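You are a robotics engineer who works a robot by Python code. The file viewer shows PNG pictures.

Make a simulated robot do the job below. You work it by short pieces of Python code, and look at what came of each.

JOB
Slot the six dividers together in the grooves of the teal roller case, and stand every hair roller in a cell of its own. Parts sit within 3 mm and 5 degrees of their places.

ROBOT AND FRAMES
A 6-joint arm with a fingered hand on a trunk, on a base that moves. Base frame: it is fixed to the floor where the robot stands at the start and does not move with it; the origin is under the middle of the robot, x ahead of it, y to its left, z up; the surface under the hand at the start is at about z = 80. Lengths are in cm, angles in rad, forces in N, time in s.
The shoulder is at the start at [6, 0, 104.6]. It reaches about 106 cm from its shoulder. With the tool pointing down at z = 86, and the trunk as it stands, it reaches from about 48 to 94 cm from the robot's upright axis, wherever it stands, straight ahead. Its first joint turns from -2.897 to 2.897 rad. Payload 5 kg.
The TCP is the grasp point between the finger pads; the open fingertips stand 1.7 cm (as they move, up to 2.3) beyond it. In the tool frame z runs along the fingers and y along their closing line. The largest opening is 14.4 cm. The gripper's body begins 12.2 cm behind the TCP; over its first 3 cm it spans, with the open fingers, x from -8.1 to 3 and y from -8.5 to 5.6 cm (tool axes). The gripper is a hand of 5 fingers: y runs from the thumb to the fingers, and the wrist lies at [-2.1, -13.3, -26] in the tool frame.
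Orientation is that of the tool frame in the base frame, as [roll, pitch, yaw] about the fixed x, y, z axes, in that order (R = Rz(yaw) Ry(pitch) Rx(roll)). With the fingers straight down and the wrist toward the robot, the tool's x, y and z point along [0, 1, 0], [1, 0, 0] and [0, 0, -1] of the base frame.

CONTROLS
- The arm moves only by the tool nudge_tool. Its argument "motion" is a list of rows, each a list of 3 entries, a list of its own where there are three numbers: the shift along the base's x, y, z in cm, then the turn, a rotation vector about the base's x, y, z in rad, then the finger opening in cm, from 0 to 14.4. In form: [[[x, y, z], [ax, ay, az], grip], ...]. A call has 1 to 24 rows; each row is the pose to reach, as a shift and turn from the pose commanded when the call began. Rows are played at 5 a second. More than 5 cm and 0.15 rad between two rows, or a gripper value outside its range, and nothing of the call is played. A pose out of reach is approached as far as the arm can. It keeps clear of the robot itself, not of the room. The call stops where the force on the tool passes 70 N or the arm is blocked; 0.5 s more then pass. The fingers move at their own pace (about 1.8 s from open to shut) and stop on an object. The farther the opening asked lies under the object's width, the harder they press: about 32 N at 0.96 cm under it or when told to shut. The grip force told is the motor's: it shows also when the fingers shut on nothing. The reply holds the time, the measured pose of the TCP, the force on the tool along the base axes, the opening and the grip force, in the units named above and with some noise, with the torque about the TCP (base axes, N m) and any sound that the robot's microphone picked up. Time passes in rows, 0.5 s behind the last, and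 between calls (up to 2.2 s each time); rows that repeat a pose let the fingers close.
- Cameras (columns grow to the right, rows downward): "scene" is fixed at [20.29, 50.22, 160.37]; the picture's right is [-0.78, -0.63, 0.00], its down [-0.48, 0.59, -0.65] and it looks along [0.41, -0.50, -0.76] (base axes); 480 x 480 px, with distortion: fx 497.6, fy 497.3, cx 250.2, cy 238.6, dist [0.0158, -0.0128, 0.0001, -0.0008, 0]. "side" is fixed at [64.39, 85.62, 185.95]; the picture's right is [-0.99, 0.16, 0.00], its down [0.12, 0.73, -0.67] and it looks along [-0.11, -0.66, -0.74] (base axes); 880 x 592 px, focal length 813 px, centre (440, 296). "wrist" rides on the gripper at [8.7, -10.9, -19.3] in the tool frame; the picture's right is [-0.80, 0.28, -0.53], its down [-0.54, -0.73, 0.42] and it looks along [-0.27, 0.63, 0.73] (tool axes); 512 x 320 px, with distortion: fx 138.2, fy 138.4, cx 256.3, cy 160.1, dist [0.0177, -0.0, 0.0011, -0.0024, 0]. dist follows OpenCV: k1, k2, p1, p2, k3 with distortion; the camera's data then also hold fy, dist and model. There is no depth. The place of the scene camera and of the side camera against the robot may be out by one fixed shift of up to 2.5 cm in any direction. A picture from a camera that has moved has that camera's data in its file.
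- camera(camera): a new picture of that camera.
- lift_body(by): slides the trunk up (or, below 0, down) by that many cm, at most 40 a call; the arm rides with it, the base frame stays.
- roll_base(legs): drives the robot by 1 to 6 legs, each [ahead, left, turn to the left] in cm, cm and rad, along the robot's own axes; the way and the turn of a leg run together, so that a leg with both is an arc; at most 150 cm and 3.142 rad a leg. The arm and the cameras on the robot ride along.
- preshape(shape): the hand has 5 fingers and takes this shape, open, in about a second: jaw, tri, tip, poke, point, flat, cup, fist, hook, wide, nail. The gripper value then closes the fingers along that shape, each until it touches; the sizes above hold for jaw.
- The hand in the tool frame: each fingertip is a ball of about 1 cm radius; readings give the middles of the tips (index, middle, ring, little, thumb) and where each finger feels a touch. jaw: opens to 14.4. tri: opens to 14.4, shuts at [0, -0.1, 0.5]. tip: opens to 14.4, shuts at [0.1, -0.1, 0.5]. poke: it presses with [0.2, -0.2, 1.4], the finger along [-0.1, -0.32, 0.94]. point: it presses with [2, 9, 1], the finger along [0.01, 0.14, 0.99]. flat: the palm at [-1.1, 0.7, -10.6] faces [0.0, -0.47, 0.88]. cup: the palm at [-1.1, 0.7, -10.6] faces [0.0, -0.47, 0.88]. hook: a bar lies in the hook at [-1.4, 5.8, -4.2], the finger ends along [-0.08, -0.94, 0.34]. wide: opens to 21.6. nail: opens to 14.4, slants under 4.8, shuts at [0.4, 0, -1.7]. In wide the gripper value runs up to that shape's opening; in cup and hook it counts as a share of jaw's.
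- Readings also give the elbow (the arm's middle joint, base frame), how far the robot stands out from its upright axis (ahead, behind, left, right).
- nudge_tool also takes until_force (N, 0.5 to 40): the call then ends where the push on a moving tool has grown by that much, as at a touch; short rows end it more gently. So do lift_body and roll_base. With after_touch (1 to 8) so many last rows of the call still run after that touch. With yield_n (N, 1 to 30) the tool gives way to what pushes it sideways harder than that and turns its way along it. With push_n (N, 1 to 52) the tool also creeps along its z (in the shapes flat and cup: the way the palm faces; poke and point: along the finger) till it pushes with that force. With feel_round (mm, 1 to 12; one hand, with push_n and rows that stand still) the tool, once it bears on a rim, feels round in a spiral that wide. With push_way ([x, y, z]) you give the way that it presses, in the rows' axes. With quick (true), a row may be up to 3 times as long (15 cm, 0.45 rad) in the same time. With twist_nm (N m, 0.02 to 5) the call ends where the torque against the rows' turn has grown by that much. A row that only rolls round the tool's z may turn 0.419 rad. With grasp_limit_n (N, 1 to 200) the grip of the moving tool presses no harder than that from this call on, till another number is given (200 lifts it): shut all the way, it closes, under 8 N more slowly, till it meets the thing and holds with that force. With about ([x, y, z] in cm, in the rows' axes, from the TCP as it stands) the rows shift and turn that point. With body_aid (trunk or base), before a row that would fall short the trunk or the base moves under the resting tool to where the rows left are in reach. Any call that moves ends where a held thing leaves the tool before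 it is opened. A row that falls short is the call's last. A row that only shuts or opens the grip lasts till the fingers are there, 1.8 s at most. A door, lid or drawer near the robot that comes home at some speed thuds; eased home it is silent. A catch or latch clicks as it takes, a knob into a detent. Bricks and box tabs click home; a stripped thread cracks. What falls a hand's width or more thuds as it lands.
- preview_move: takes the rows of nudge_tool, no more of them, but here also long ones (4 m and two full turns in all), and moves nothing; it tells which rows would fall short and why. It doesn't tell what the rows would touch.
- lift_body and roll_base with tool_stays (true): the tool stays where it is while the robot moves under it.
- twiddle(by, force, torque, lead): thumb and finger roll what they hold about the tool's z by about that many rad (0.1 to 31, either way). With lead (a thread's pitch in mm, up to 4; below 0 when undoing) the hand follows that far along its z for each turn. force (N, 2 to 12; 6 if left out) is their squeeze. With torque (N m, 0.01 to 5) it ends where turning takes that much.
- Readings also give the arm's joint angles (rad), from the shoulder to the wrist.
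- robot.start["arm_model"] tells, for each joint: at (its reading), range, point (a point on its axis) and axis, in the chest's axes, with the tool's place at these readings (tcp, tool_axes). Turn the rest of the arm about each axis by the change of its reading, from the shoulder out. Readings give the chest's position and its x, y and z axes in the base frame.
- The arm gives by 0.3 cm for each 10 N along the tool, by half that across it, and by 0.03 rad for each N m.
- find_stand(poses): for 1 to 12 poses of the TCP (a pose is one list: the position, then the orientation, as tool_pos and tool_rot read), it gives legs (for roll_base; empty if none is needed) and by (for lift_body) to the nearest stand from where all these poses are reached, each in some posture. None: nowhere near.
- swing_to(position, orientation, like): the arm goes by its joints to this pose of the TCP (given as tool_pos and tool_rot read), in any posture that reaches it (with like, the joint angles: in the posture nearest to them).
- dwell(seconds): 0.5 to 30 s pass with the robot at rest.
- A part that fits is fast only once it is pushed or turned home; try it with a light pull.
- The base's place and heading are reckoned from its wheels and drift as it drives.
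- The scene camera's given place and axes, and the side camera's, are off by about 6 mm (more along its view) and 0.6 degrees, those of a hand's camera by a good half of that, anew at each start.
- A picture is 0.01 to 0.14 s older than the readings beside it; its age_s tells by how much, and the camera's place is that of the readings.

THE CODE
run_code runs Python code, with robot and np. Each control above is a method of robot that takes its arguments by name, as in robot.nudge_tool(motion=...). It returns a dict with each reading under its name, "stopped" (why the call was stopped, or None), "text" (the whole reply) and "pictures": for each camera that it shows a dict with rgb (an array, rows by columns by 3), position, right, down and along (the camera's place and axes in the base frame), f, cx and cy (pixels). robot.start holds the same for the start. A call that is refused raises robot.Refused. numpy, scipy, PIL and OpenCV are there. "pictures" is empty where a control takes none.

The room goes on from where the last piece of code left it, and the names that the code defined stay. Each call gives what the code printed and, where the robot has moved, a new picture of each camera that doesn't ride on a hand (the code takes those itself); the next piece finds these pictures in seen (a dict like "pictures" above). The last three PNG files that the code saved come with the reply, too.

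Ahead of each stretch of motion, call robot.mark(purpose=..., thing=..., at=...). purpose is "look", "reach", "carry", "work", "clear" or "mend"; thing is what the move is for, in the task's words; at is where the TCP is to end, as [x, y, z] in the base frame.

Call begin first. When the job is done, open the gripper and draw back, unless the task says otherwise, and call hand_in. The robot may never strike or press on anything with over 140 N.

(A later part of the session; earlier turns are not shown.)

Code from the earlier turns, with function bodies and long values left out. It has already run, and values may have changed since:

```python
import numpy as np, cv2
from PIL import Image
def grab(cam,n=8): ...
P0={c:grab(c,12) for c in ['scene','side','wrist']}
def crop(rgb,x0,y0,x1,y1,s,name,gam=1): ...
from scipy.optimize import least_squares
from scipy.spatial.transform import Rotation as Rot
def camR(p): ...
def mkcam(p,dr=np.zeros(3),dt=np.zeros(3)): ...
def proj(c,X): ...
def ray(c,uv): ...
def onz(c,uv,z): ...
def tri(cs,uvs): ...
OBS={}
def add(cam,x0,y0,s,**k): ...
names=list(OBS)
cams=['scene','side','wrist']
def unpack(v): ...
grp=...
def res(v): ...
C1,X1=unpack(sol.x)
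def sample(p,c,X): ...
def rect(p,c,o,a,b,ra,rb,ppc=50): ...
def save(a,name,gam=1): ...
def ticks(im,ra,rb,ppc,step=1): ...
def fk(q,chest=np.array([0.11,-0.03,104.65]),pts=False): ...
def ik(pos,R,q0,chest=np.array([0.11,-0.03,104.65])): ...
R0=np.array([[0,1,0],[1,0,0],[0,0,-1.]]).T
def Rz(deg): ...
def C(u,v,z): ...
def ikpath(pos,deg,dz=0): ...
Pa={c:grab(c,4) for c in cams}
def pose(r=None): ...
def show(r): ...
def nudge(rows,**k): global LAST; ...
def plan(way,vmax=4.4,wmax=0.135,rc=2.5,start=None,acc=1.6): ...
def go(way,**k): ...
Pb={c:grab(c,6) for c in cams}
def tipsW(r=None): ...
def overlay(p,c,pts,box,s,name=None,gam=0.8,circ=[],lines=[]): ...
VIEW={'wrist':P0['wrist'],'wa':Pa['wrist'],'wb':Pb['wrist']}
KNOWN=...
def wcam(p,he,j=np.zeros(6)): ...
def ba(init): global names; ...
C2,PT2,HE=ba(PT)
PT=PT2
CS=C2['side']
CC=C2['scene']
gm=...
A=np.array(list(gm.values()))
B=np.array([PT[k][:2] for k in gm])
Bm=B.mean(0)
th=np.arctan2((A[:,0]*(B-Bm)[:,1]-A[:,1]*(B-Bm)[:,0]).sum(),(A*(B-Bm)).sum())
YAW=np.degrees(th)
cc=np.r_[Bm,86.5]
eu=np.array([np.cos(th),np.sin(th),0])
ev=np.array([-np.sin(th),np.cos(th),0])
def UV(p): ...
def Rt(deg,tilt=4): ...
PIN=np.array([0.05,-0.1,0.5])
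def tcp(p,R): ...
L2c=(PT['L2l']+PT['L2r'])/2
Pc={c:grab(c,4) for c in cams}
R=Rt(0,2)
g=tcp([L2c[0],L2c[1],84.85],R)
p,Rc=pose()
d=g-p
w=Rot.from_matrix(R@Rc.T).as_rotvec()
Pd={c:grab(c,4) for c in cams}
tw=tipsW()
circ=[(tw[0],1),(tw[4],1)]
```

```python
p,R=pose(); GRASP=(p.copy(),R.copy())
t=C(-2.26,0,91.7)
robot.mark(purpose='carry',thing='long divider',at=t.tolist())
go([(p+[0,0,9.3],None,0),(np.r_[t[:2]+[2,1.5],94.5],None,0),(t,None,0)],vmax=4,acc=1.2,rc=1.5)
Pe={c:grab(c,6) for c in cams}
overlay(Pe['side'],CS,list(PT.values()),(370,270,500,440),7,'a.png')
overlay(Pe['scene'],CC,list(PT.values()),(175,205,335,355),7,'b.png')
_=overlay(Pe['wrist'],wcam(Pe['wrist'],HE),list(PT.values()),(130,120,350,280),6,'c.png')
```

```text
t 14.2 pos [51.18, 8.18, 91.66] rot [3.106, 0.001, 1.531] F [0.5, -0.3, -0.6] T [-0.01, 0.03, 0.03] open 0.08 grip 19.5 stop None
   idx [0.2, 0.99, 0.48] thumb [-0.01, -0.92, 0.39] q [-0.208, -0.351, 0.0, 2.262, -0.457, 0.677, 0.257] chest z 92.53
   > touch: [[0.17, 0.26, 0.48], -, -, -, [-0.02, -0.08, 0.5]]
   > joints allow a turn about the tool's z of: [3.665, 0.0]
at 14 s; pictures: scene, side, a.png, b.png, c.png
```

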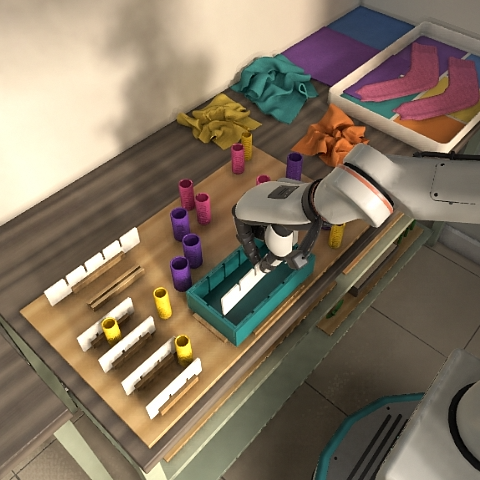

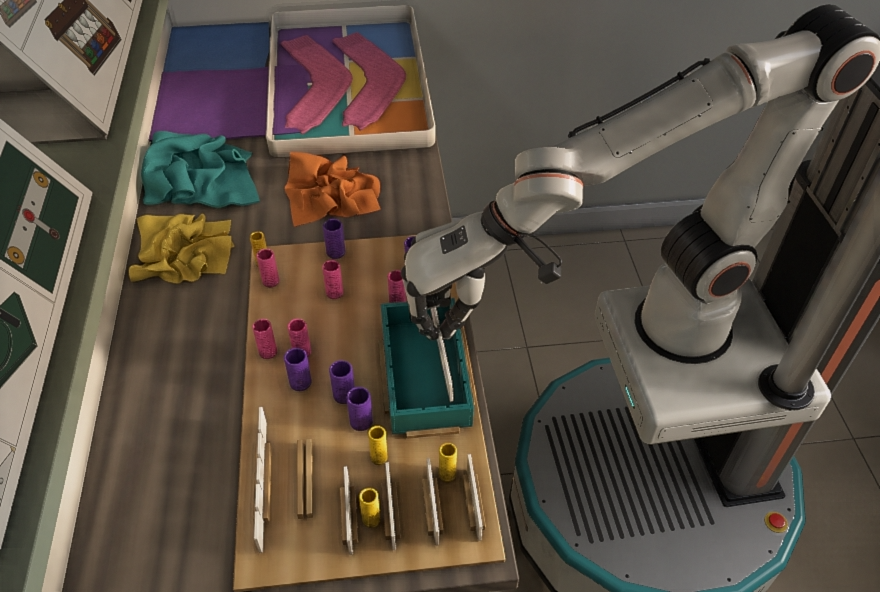

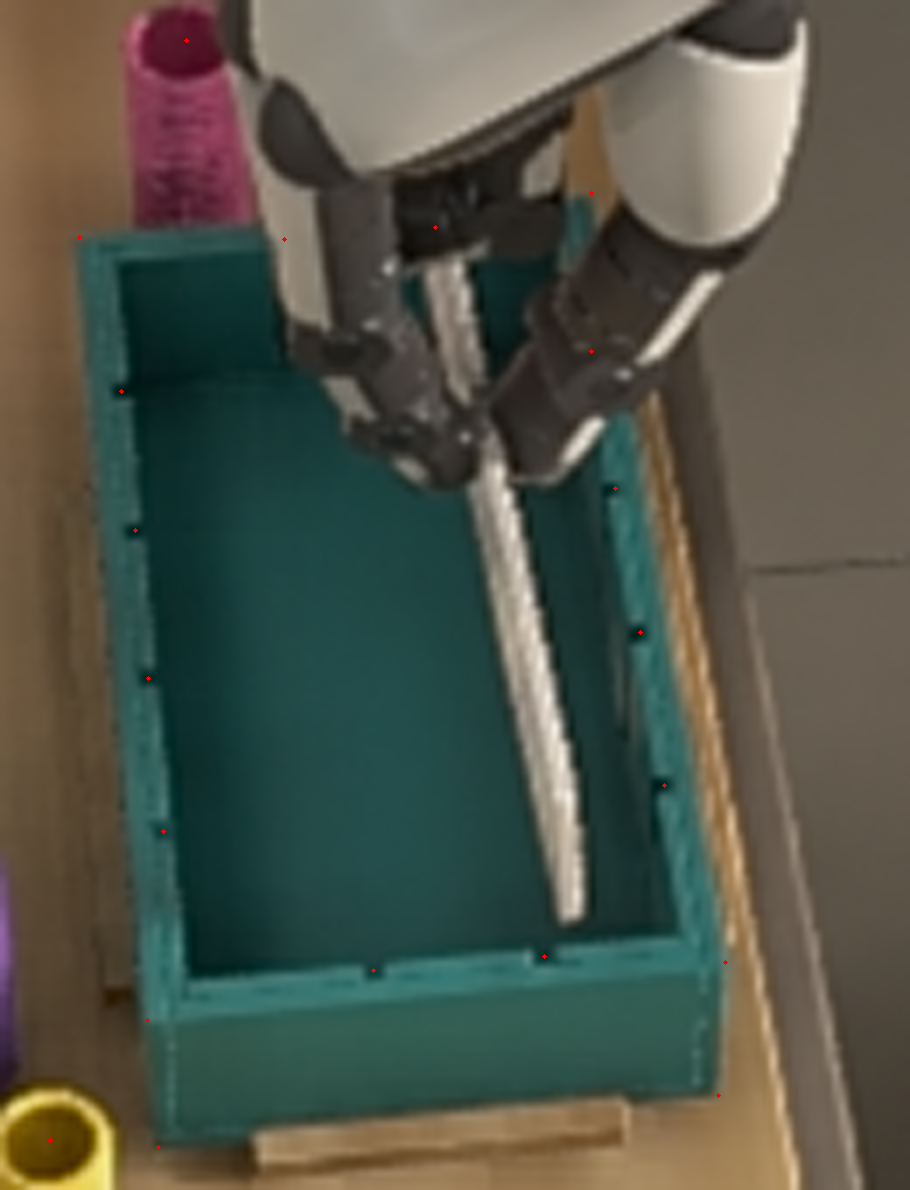

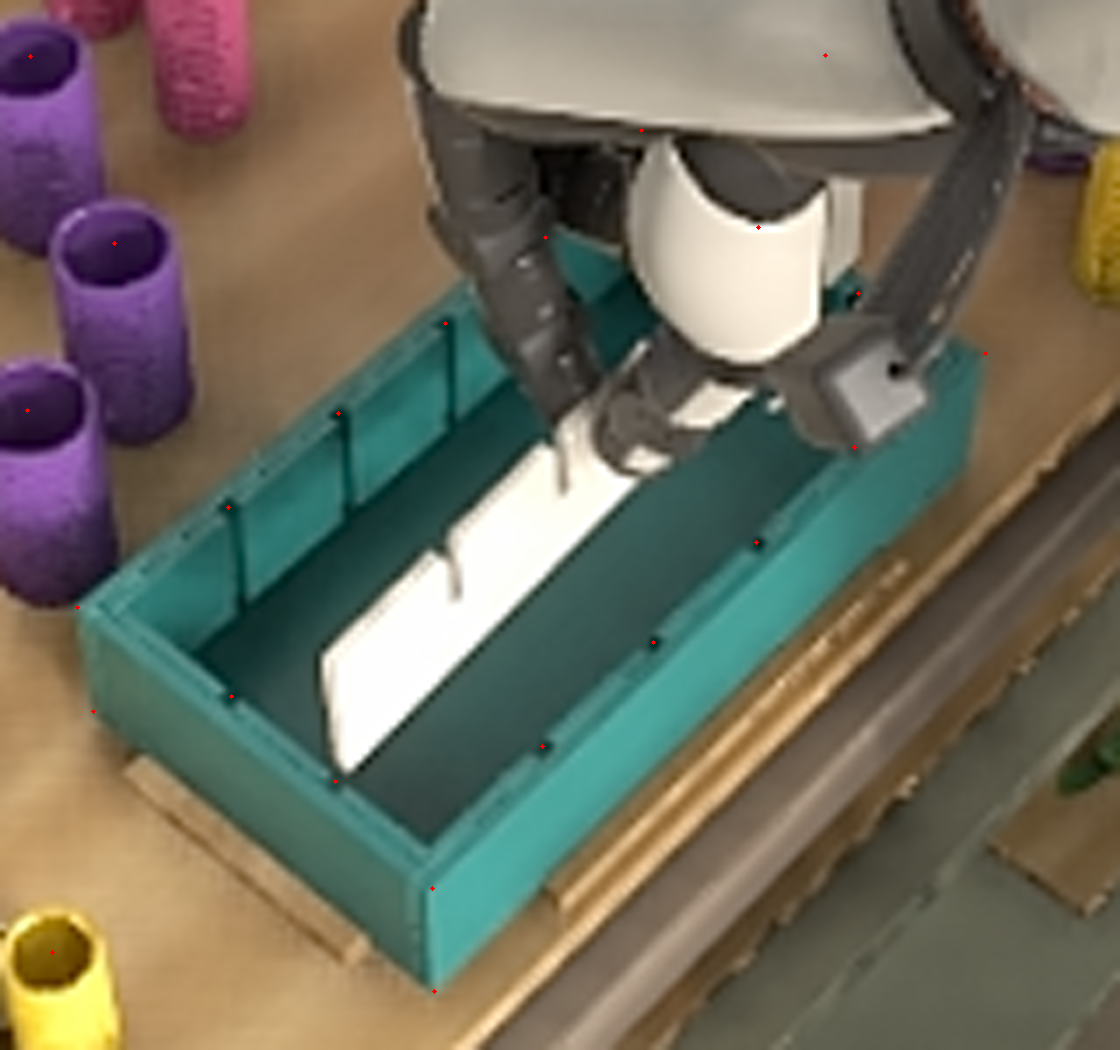

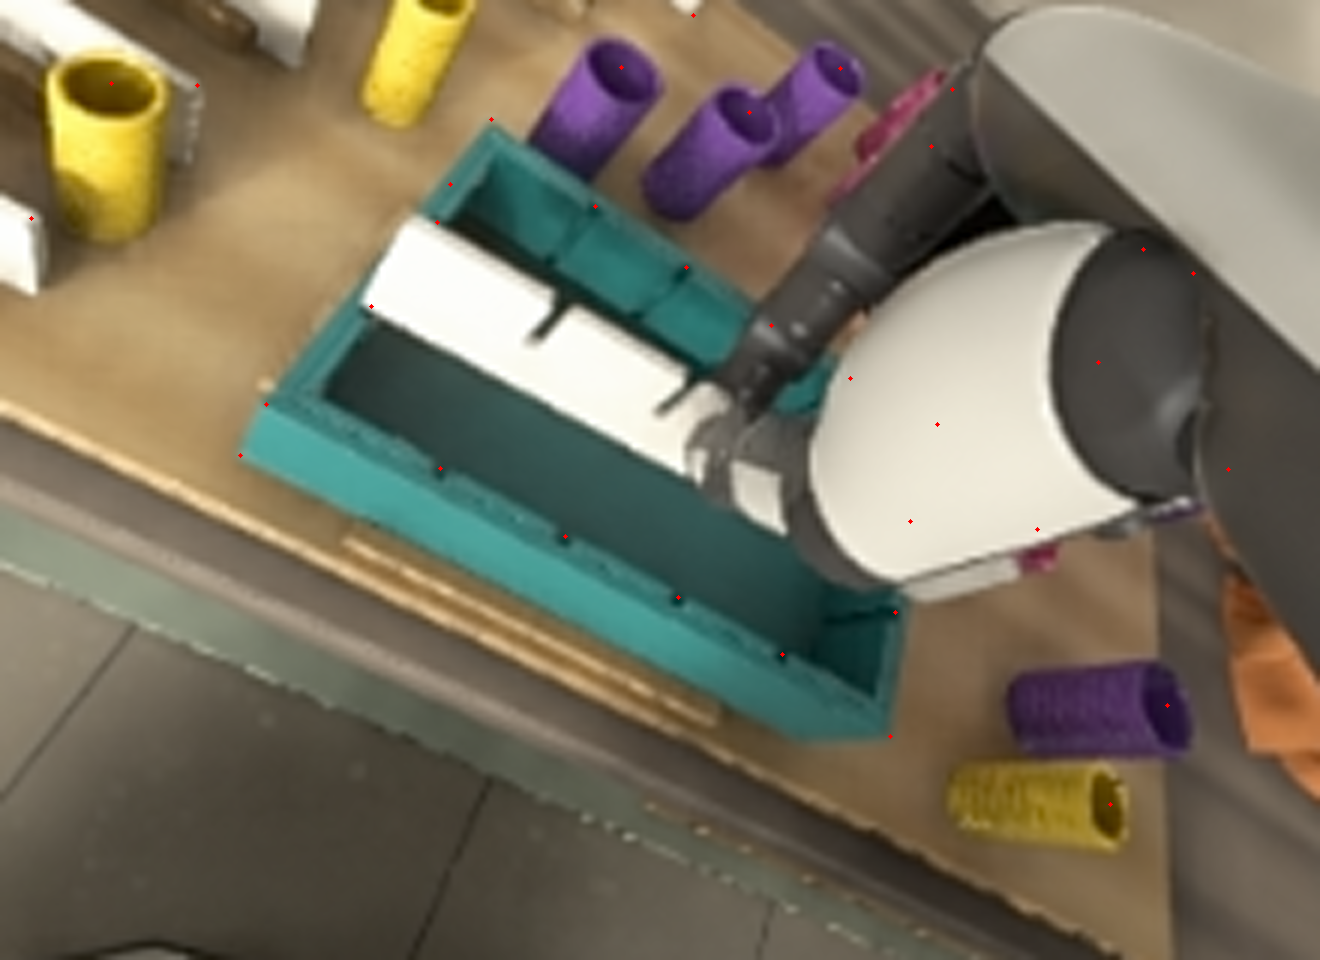

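```python
from scipy.ndimage import map_coordinates, gaussian_filter1d
RCASE=np.array([eu,ev,[0,0,1]]).T
def boxedges(h):
    E=[]
    for ax in range(3):
        o=[i for i in range(3) if i!=ax]
        for s1 in (-1,1):
            for s2 in (-1,1):
                a=np.zeros(3);a[o[0]]=s1*h[o[0]];a[o[1]]=s2*h[o[1]];b=a.copy();a[ax]=-h[ax];b[ax]=h[ax]
                n1=np.zeros(3);n1[o[0]]=s1;n2=np.zeros(3);n2[o[1]]=s2
                E.append((a,b,n1,n2,ax))
    return E
def prof(img,uv,n,ts):
    xy=uv[None,:]+ts[:,None]*n[None,:]-0.5
    return np.stack([map_coordinates(img[...,k],[xy[:,1],xy[:,0]],order=3,prefilter=False,mode='nearest') for k in range(3)],1)
from scipy.ndimage import spline_filter
def pre(p):
    if 'sp' not in p: p['sp']=np.stack([spline_filter(p['rgbf'][...,k].astype(float)) for k in range(3)],-1)
    return p['sp']
def measure_div(p,c,pos,R,h,slots,top,rng,bgtest):
    img=pre(p); out=[]; cl=R.T@(c['t']-pos)
    for a,b,n1,n2,ax in boxedges(h):
        m=(a+b)/2
        if ((cl-m)@n1>0)==((cl-m)@n2>0): continue
        Lp=np.linalg.norm(proj(c,pos+R@a)-proj(c,pos+R@b))
        if Lp<4: continue
        for t in np.linspace(1.5/Lp,1-1.5/Lp,max(2,int(Lp/1.3))):
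            x=a+(b-a)*t
            if ax==1 and (x[2]>0)==top and min(abs(x[1]-s) for s in slots)<0.7: continue
            uv=proj(c,pos+R@x); d=proj(c,pos+R@(x+(b-a)*1e-3))-uv; d/=np.linalg.norm(d); n=np.array([-d[1],d[0]])
            ctr=np.zeros(3); ctr[ax]=x[ax]
            if n@(uv-proj(c,pos+R@ctr))<0: n=-n
            ts=np.arange(-rng-2,rng+2.01,0.1); pr=prof(img,uv,n,ts)
            gsig=-np.gradient(pr[:,0]*.7+pr[:,2]*.3,0.1); gsig[:20]=0; gsig[-20:]=0
            i=int(np.argmax(gsig))
            if gsig[i]<25 or i<=20 or i>=len(ts)-21: continue
            ins=pr[i-13]; ou=pr[i+19]
            if ins.min()<95 or ins.max()-ins.min()>55 or not bgtest(ou): continue
            w=gsig[i-9:i+10].clip(0)**2; off=(ts[i-9:i+10]*w).sum()/w.sum()
            out.append((x/h,uv+off*n,n,ax))
    return out
teal=lambda o:o[1]-o[0]>12 and o[2]-o[0]>8
wood=lambda o:o[0]-o[2]>18 and o[0]<215 and o[2]>0.3*o[0]
DIL={'side':0.1,'scene':0.25,'wrist':0.15}
def fit_div(Ps,Cs,pos,R,h,slots,top,bg=teal,free_h=False,rngs=(4,3,2,1.5,1.5),vis='a.png',sp=(0.5,0.08)):
    h=np.array(h,float); pos0=pos.copy(); Ri=R.copy(); h0=h.copy()
    for rng in rngs:
        M={k:measure_div(Ps[k],Cs[k],pos,R,h,slots,top,rng,bg) for k in Cs}
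        M={k:m for k,m in M.items() if len(m)}
        D={k:[np.array([q[j] for q in m]) for j in range(3)] for k,m in M.items()}
        def f(v,split=False):
            Rn=Rot.from_rotvec(v[3:6]).as_matrix()@Ri; hn=h0+(v[6:9] if free_h else 0); r=[]
            for j,(k,(x,uv,n)) in enumerate(D.items()):
                e=((proj(Cs[k],pos0+v[:3]+(x*hn)@Rn.T)-uv)*n).sum(1)+DIL[k]+v[9+j]
                r.append(e/0.25)
            if split: return r
            return np.concatenate(r+[v[:3]/sp[0],v[3:6]/sp[1],v[6:9]/0.1,v[9:]/0.05])
        s=least_squares(f,np.zeros(12),loss='soft_l1'); v=s.x
        pos=pos0+v[:3]; R=Rot.from_rotvec(v[3:6]).as_matrix()@Ri; h=h0+(v[6:9] if free_h else 0)
    print({k:(len(e),round(float(np.sqrt((e**2).mean())*.25),2)) for k,e in zip(D,f(v,True))},'h',h.round(3).tolist(),'dil',v[9:])
    if vis:
        ims=[]
        for k in Cs:
            E=[np.array([pos+R@(a+(b-a)*t) for t in np.linspace(0,1,8)]) for a,b,_,_,_ in boxedges(h)]
            uv=proj(Cs[k],np.vstack(E)); m=((uv.min(0)+uv.max(0))/2).astype(int); W=int(max(np.ptp(uv,axis=0))/2+10)
            H_,W_=Ps[k]['rgb'].shape[:2]; x0=int(np.clip(m[0]-W,0,W_-2*W)); y0=int(np.clip(m[1]-W,0,H_-2*W)); s_=max(1,int(700/(2*W)))
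            a=overlay(Ps[k],Cs[k],[],(x0,y0,x0+2*W,y0+2*W),s_,lines=E)
            for q in M.get(k,[]): cv2.circle(a,tuple(int(round(t)) for t in (q[1]-[x0,y0])*s_),1,(0,0,255),-1)
            ims.append(cv2.resize(a,(640,640),interpolation=cv2.INTER_AREA))
        Image.fromarray(np.hstack(ims)).save(vis)
    return pos,R,h
def report(pos,R,h):
    for nm,sy in (('+',1),('-',-1)):
        print(nm,'bottom',UV(pos+R@np.array([0,sy*h[1],-h[2]])).round(2),'top',UV(pos+R@np.array([0,sy*h[1],h[2]])).round(2))
HL=np.array([0.2,10.3,2.28]); SL=[-6.12,-2.04,2.04,6.12]
# check the fitter on the divider still in its rack
L1c=(PT['L1l']+PT['L1r'])/2
a=fit_div(P0,{'side':CS,'scene':CC,'wrist':C2['wrist']},L1c-[0,0,2.28],RCASE,HL,SL,True,bg=wood,free_h=True,vis='b.png',rngs=(2,1.5,1.5)); report(*a)
p,R=pose(); pos=p+(L2c-[0,0,2.28]-GRASP[0])
Ce={'side':CS,'scene':CC,'wrist':wcam(Pe['wrist'],HE)}
a=fit_div(Pe,Ce,pos,Rz(3)@RCASE,HL,SL,True,free_h=True); report(*a); print(Rot.from_matrix(RCASE.T@a[1]).as_rotvec(degrees=True))
```

```text
{'side': (182, 0.47), 'scene': (99, 0.11), 'wrist': (71, 0.17)} h [0.251, 10.292, 2.159] dil [-0.02 -0.01  0.02]
+ bottom [25.15 27.19 81.26] top [24.92 27.19 85.57]
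- bottom [25.12  6.6  81.25] top [24.89  6.6  85.57]
{'side': (82, 0.19), 'scene': (83, 0.21), 'wrist': (64, 0.39)} h [0.245, 10.294, 2.084] dil [ 0.01 -0.13  0.06]
+ bottom [-2.8  10.38 88.  ] top [-2.57 10.37 92.16]
- bottom [ -1.87 -10.19  87.9 ] top [ -1.64 -10.2   92.06]
[0.19 3.15 2.58]
at 14 s; pictures: b.png, a.png
```

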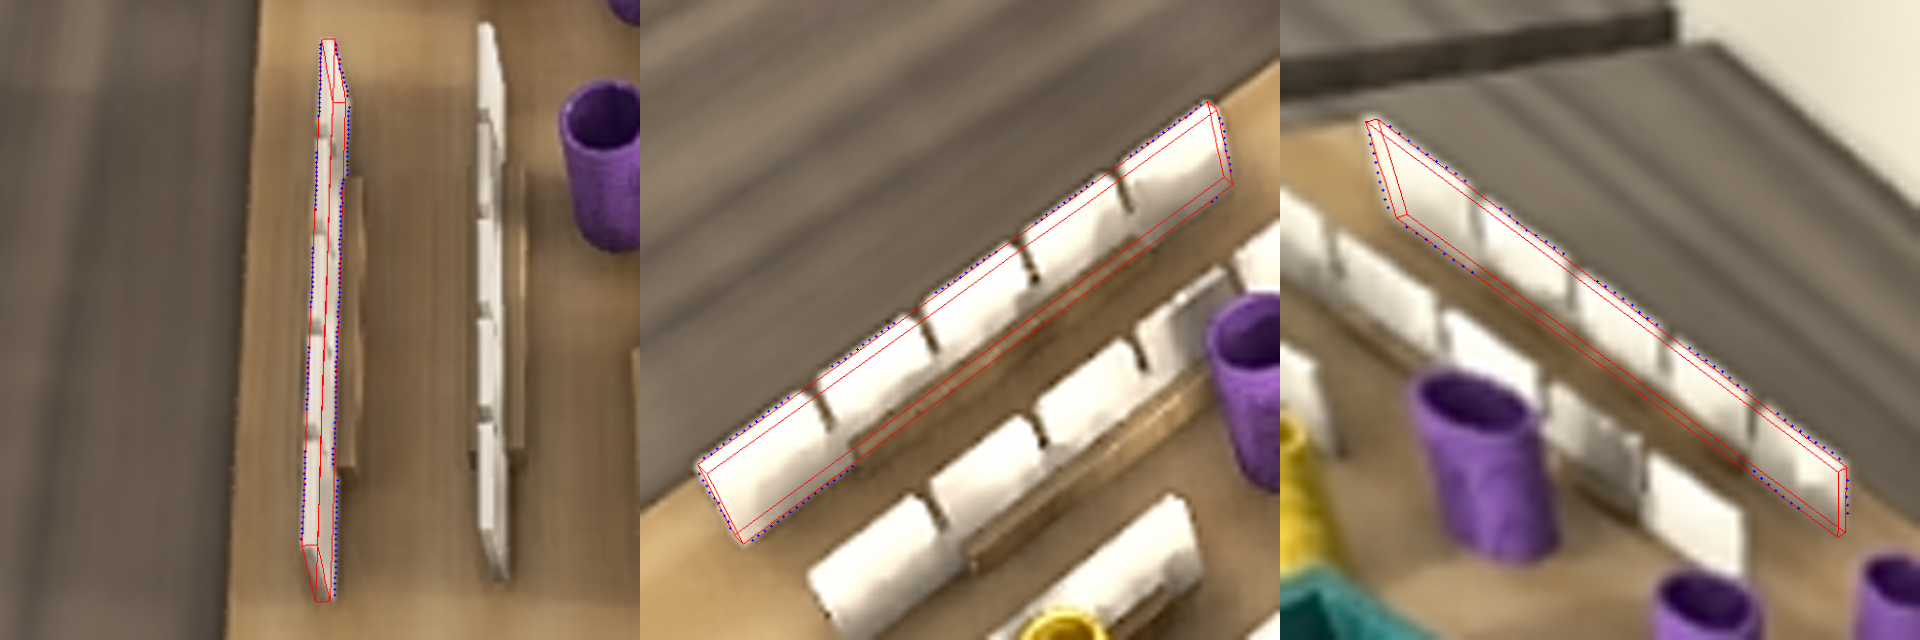

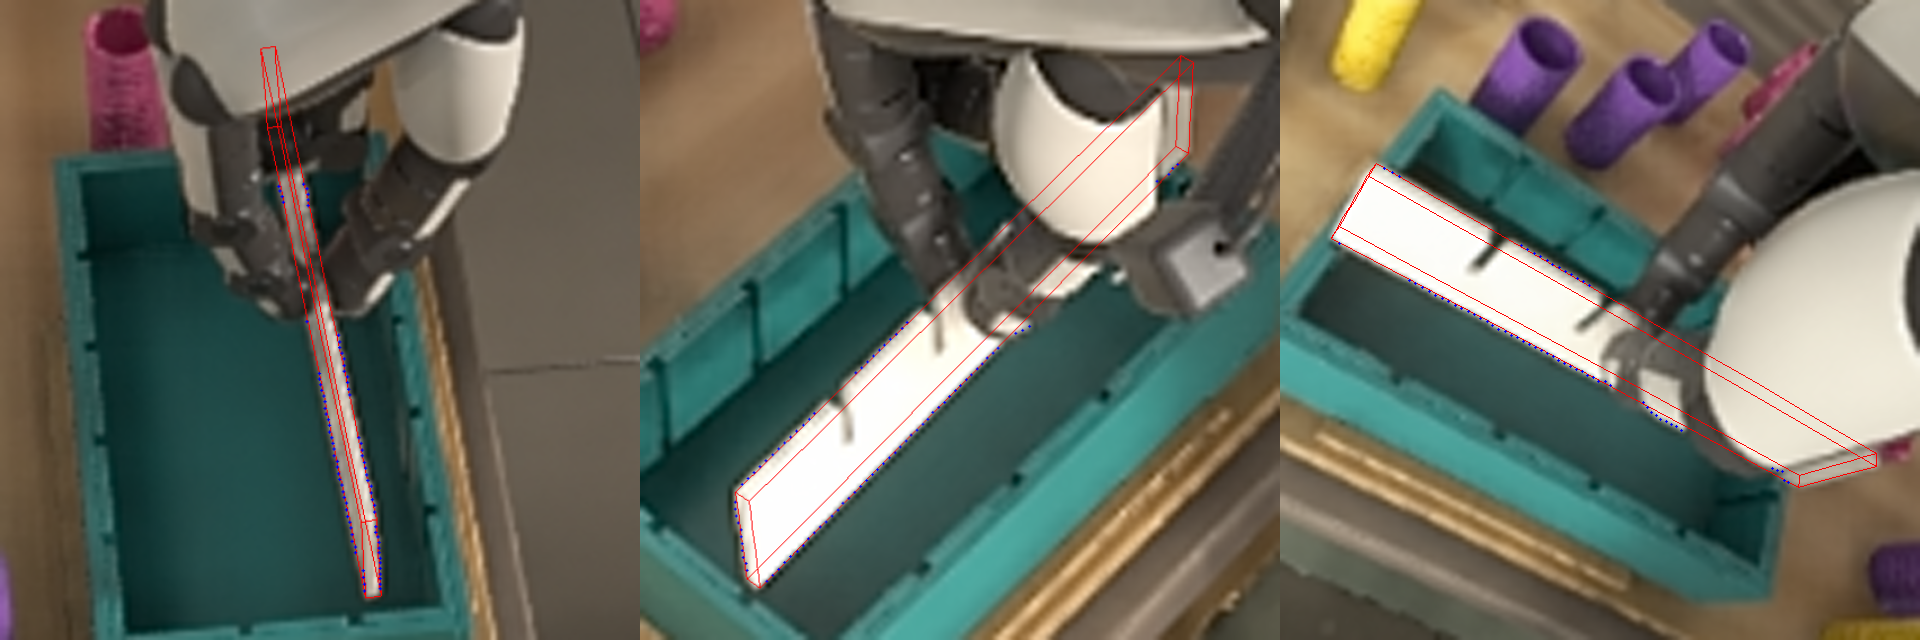

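```python
crop(Pe['wrist']['rgbf'],165,130,255,215,13,'a.png',1.0)
crop(Pe['side']['rgbf'],410,365,480,425,16,'b.png',0.8)
crop(Pe['scene']['rgbf'],195,255,275,335,14,'c.png',1.0)
print(Pe['wrist']['rgbf'][150:185,205,0].round().astype(int))
print(Pe['side']['rgbf'][380,440:460,0].round().astype(int))
print(Pe['scene']['rgbf'][280:312,232,0].round().astype(int))
print(Pe['side']['rgbf'][405:409,415:455,1].round().astype(int))
```

```text
[ 56  44  49  61  60  37  19  14  62 169 213 241 254 253 253 252 252 253 253 253 253 253 252 252 252 252 252 252 191  70  40  43  42  40  39]
[ 20  20  19  19  26  75 141 141 167 204 210 154  55  16  16  16  14  13  12  14]
[ 17  20  23  26  30  30  30 110 248 248 255 255 255 255 255 255 255 255 255 255 255 255 255 255 255 255 255 212  31  39  48  47]
[[ 47  48  49  50  50  50  50  50  50  50  50  50  51  51  50  50  49  48  47  48  46  47  46  47  47  48  46  47  48  51  61  40  37  39  60  82  86  95  95
   97]
 [ 46  46  48  50  49  48  48  49  49  49  50  50  53  53  55  55  57  56  58  64  66  71  73  79  80  84  84  88  90  95 112  55  32  39  65  94  95  97  98
   98]
 [ 47  49  52  54  54  55  54  48  48  49  65  72  80  84  90  93 100 102 105 104 104 102 100  99  95  93  90  91  93  97 115  64  50  56  60  74  76  77  92
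   96]
 [ 71  75  82  91  93  95  89  52  43  56  96 100 100 100 102 102 104 102 104 103 105 101  95  91  90  83  81  85  88  92  98  98 103 102  96  94  93  93  96
   96]]
at 14 s; pictures: a.png, b.png, c.png
```

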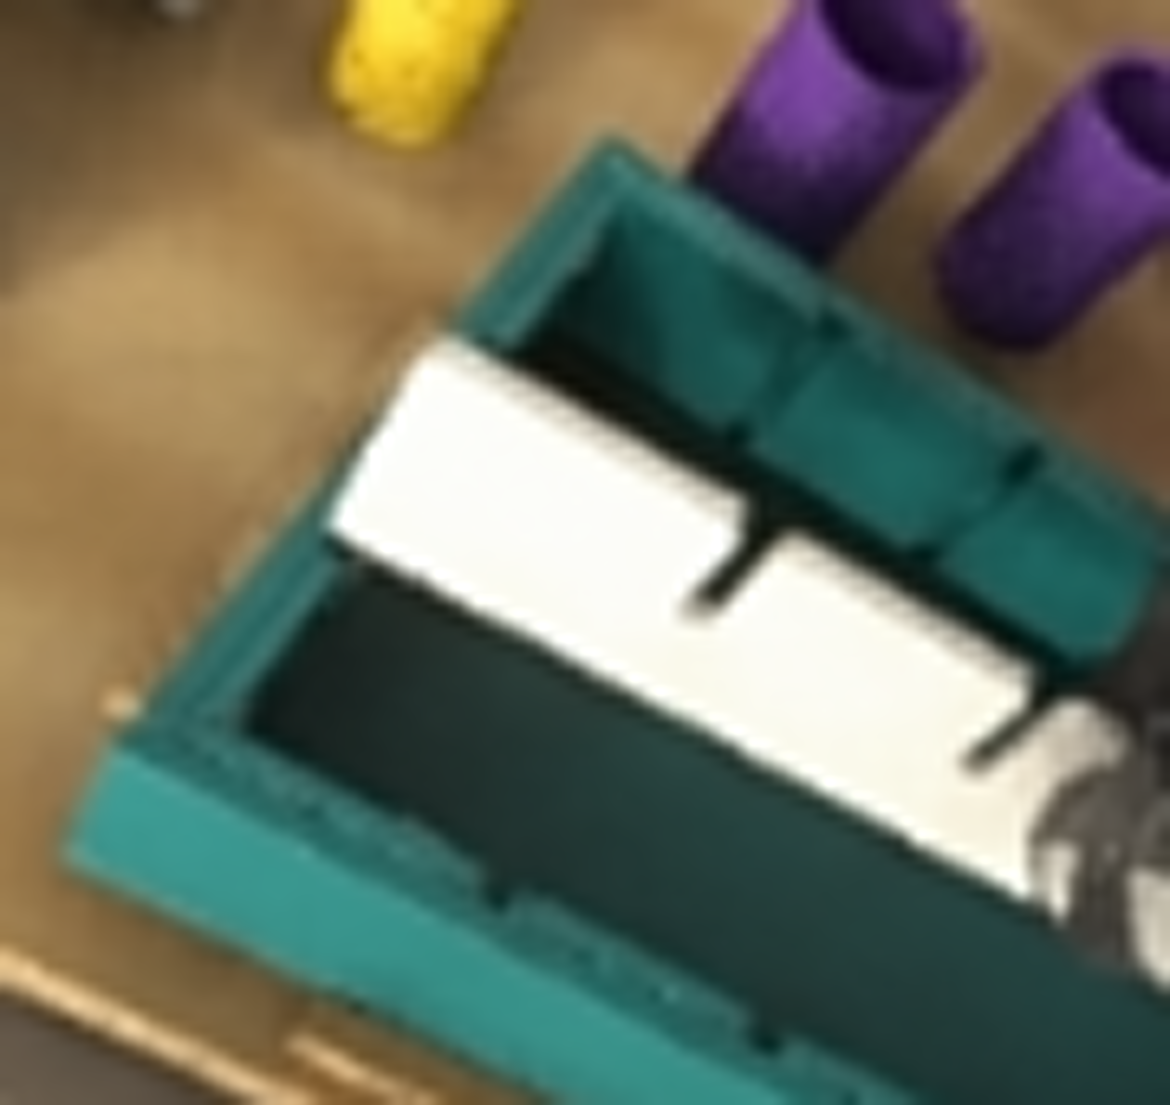

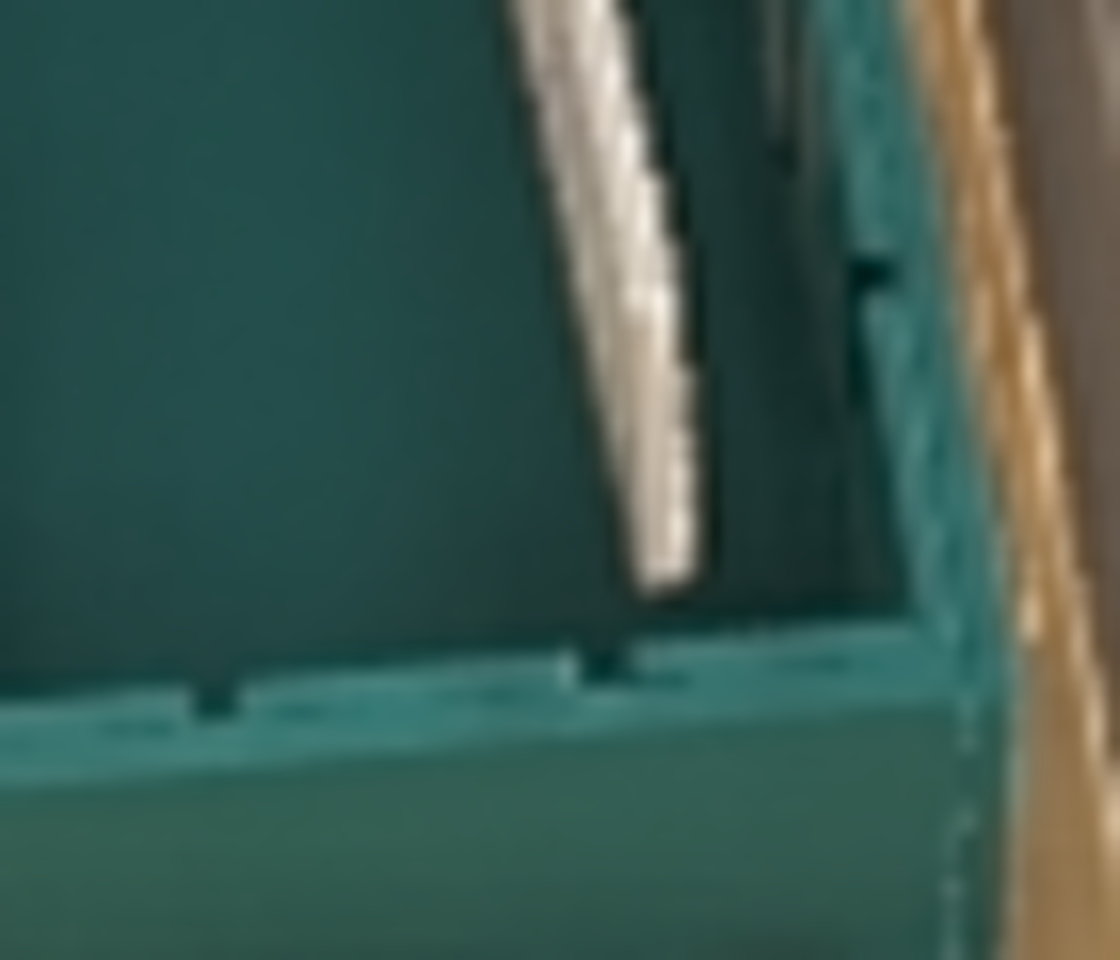

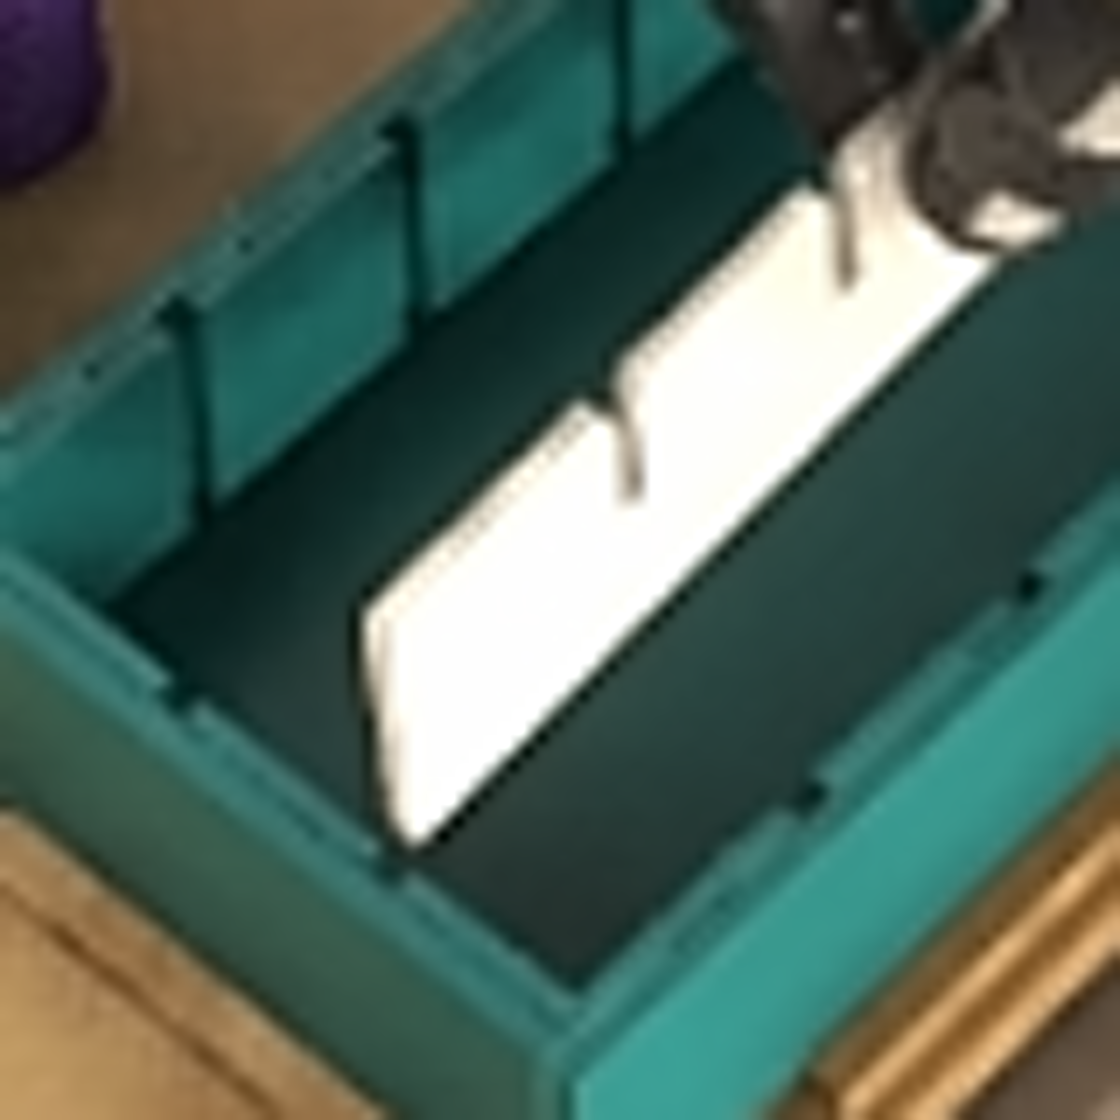

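```python
def onplane(c,uv,o,n):
    d=ray(c,uv); return c['t']+d*((o-c['t'])@n)/(d@n)
p,R=pose()
for U,V in [(545,482),(575,462),(602,425),(642,385),(725,275),(755,245),(440,490),(400,470),(350,425),(290,345),(480,450)]:
    X=onplane(CS,(370+U/7,270+V/7),p,ev); print((R.T@(X-p)).round(2))
for hh in [(0.2,10.3,2.25),(0.23,10.3,2.2)]:
    a=fit_div(Pe,Ce,pos,Rz(3)@RCASE,hh,SL,True,vis=None); report(*a); print(Rot.from_matrix(RCASE.T@a[1]).as_rotvec(degrees=True))
HL=np.array([0.23,10.3,2.2])
def correction(a,Rwant,uvz):
    pos,Rd,h=a; p,R=pose(); dR=Rwant@Rd.T; b=pos+Rd@[0,0,-h[2]]
    pn=C(*uvz)+dR@(p-b); return pn-p,Rot.from_matrix(dR).as_rotvec()
d,w=correction(a,RCASE,(-2.26,0,87.1)); print(d,w)
robot.mark(purpose='carry',thing='long divider',at=(p+d).tolist())
nudge([[d*.6,w*.6,0],[d,w,0],[d,w,0]])
def carried(a,pr0,pr1):
    dR=pr1[1]@pr0[1].T; return pr1[0]+dR@(a[0]-pr0[0]),dR@a[1],a[2]
def look(n=6):
    Ps={c:grab(c,n) for c in cams}; return Ps,{'side':CS,'scene':CC,'wrist':wcam(Ps['wrist'],HE)}
a0=carried(a,(p,R),pose()); report(*a0)
Pf,Cf=look(); a=fit_div(Pf,Cf,a0[0],a0[1],HL,SL,True,rngs=(2,1.5,1.5)); report(*a); print(Rot.from_matrix(RCASE.T@a[1]).as_rotvec(degrees=True))
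crop(Pf['side']['rgbf'],410,365,480,425,16,'b.png',0.8)
_=overlay(Pf['wrist'],Cf['wrist'],list(PT.values()),(150,120,330,260),7,'c.png')
```

```text
[ 0.   -1.29  1.82]
[ 0.   -1.91  1.21]
[ 0.   -2.43  0.01]
[ 0.   -3.21 -1.23]
[ 0.   -4.74 -4.63]
[ 0.   -5.3  -5.52]
[-0.    0.99  1.87]
[-0.    1.88  1.1 ]
[-0.01  3.   -0.51]
[-0.01  4.33 -3.24]
[0.   0.17 0.6 ]
{'side': (83, 0.18), 'scene': (86, 0.19), 'wrist': (63, 0.36)} h [0.2, 10.3, 2.25] dil [ 0.04 -0.21 -0.04]
+ bottom [-2.79 10.46 87.84] top [-2.6  10.43 92.34]
- bottom [ -1.85 -10.12  87.69] top [ -1.66 -10.15  92.19]
[0.37 2.44 2.62]
{'side': (83, 0.18), 'scene': (85, 0.23), 'wrist': (61, 0.31)} h [0.23, 10.3, 2.2] dil [-0.02 -0.3  -0.1 ]
+ bottom [-2.79 10.44 87.89] top [-2.58 10.42 92.29]
- bottom [ -1.87 -10.14  87.74] top [ -1.66 -10.16  92.14]
[0.36 2.77 2.58]
[-0.12 -0.12 -0.72] [-0.01 -0.05 -0.04]
t 14.9 pos [51.19, 8.09, 90.97] rot [3.064, 0.005, 1.492] F [-0.3, 0.7, -0.2] T [-0.03, 0.0, -0.01] open 0.08 grip 20.1 stop None
   idx [0.2, 0.99, 0.48] thumb [-0.01, -0.92, 0.39] q [-0.239, -0.374, 0.0, 2.313, -0.578, 0.63, 0.44] chest z 92.53
   > touch: [[0.09, 0.34, 0.52], -, -, -, [-0.03, -0.13, 0.39]]
   > joints allow a turn about the tool's z of: [3.665, 0.0]
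+ bottom [-2.22 10.34 87.14] top [-2.19 10.34 91.54]
- bottom [ -2.1  -10.26  87.11] top [ -2.07 -10.26  91.51]
{'side': (80, 0.16), 'scene': (86, 0.25), 'wrist': (65, 0.35)} h [0.23, 10.3, 2.2] dil [-0.03 -0.2  -0.35]
+ bottom [-2.32 10.41 87.24] top [-2.28 10.4  91.64]
- bottom [ -2.2  -10.19  87.21] top [ -2.16 -10.2   91.61]
[0.08 0.51 0.33]
at 15 s; pictures: scene, side, a.png, b.png, c.png
```

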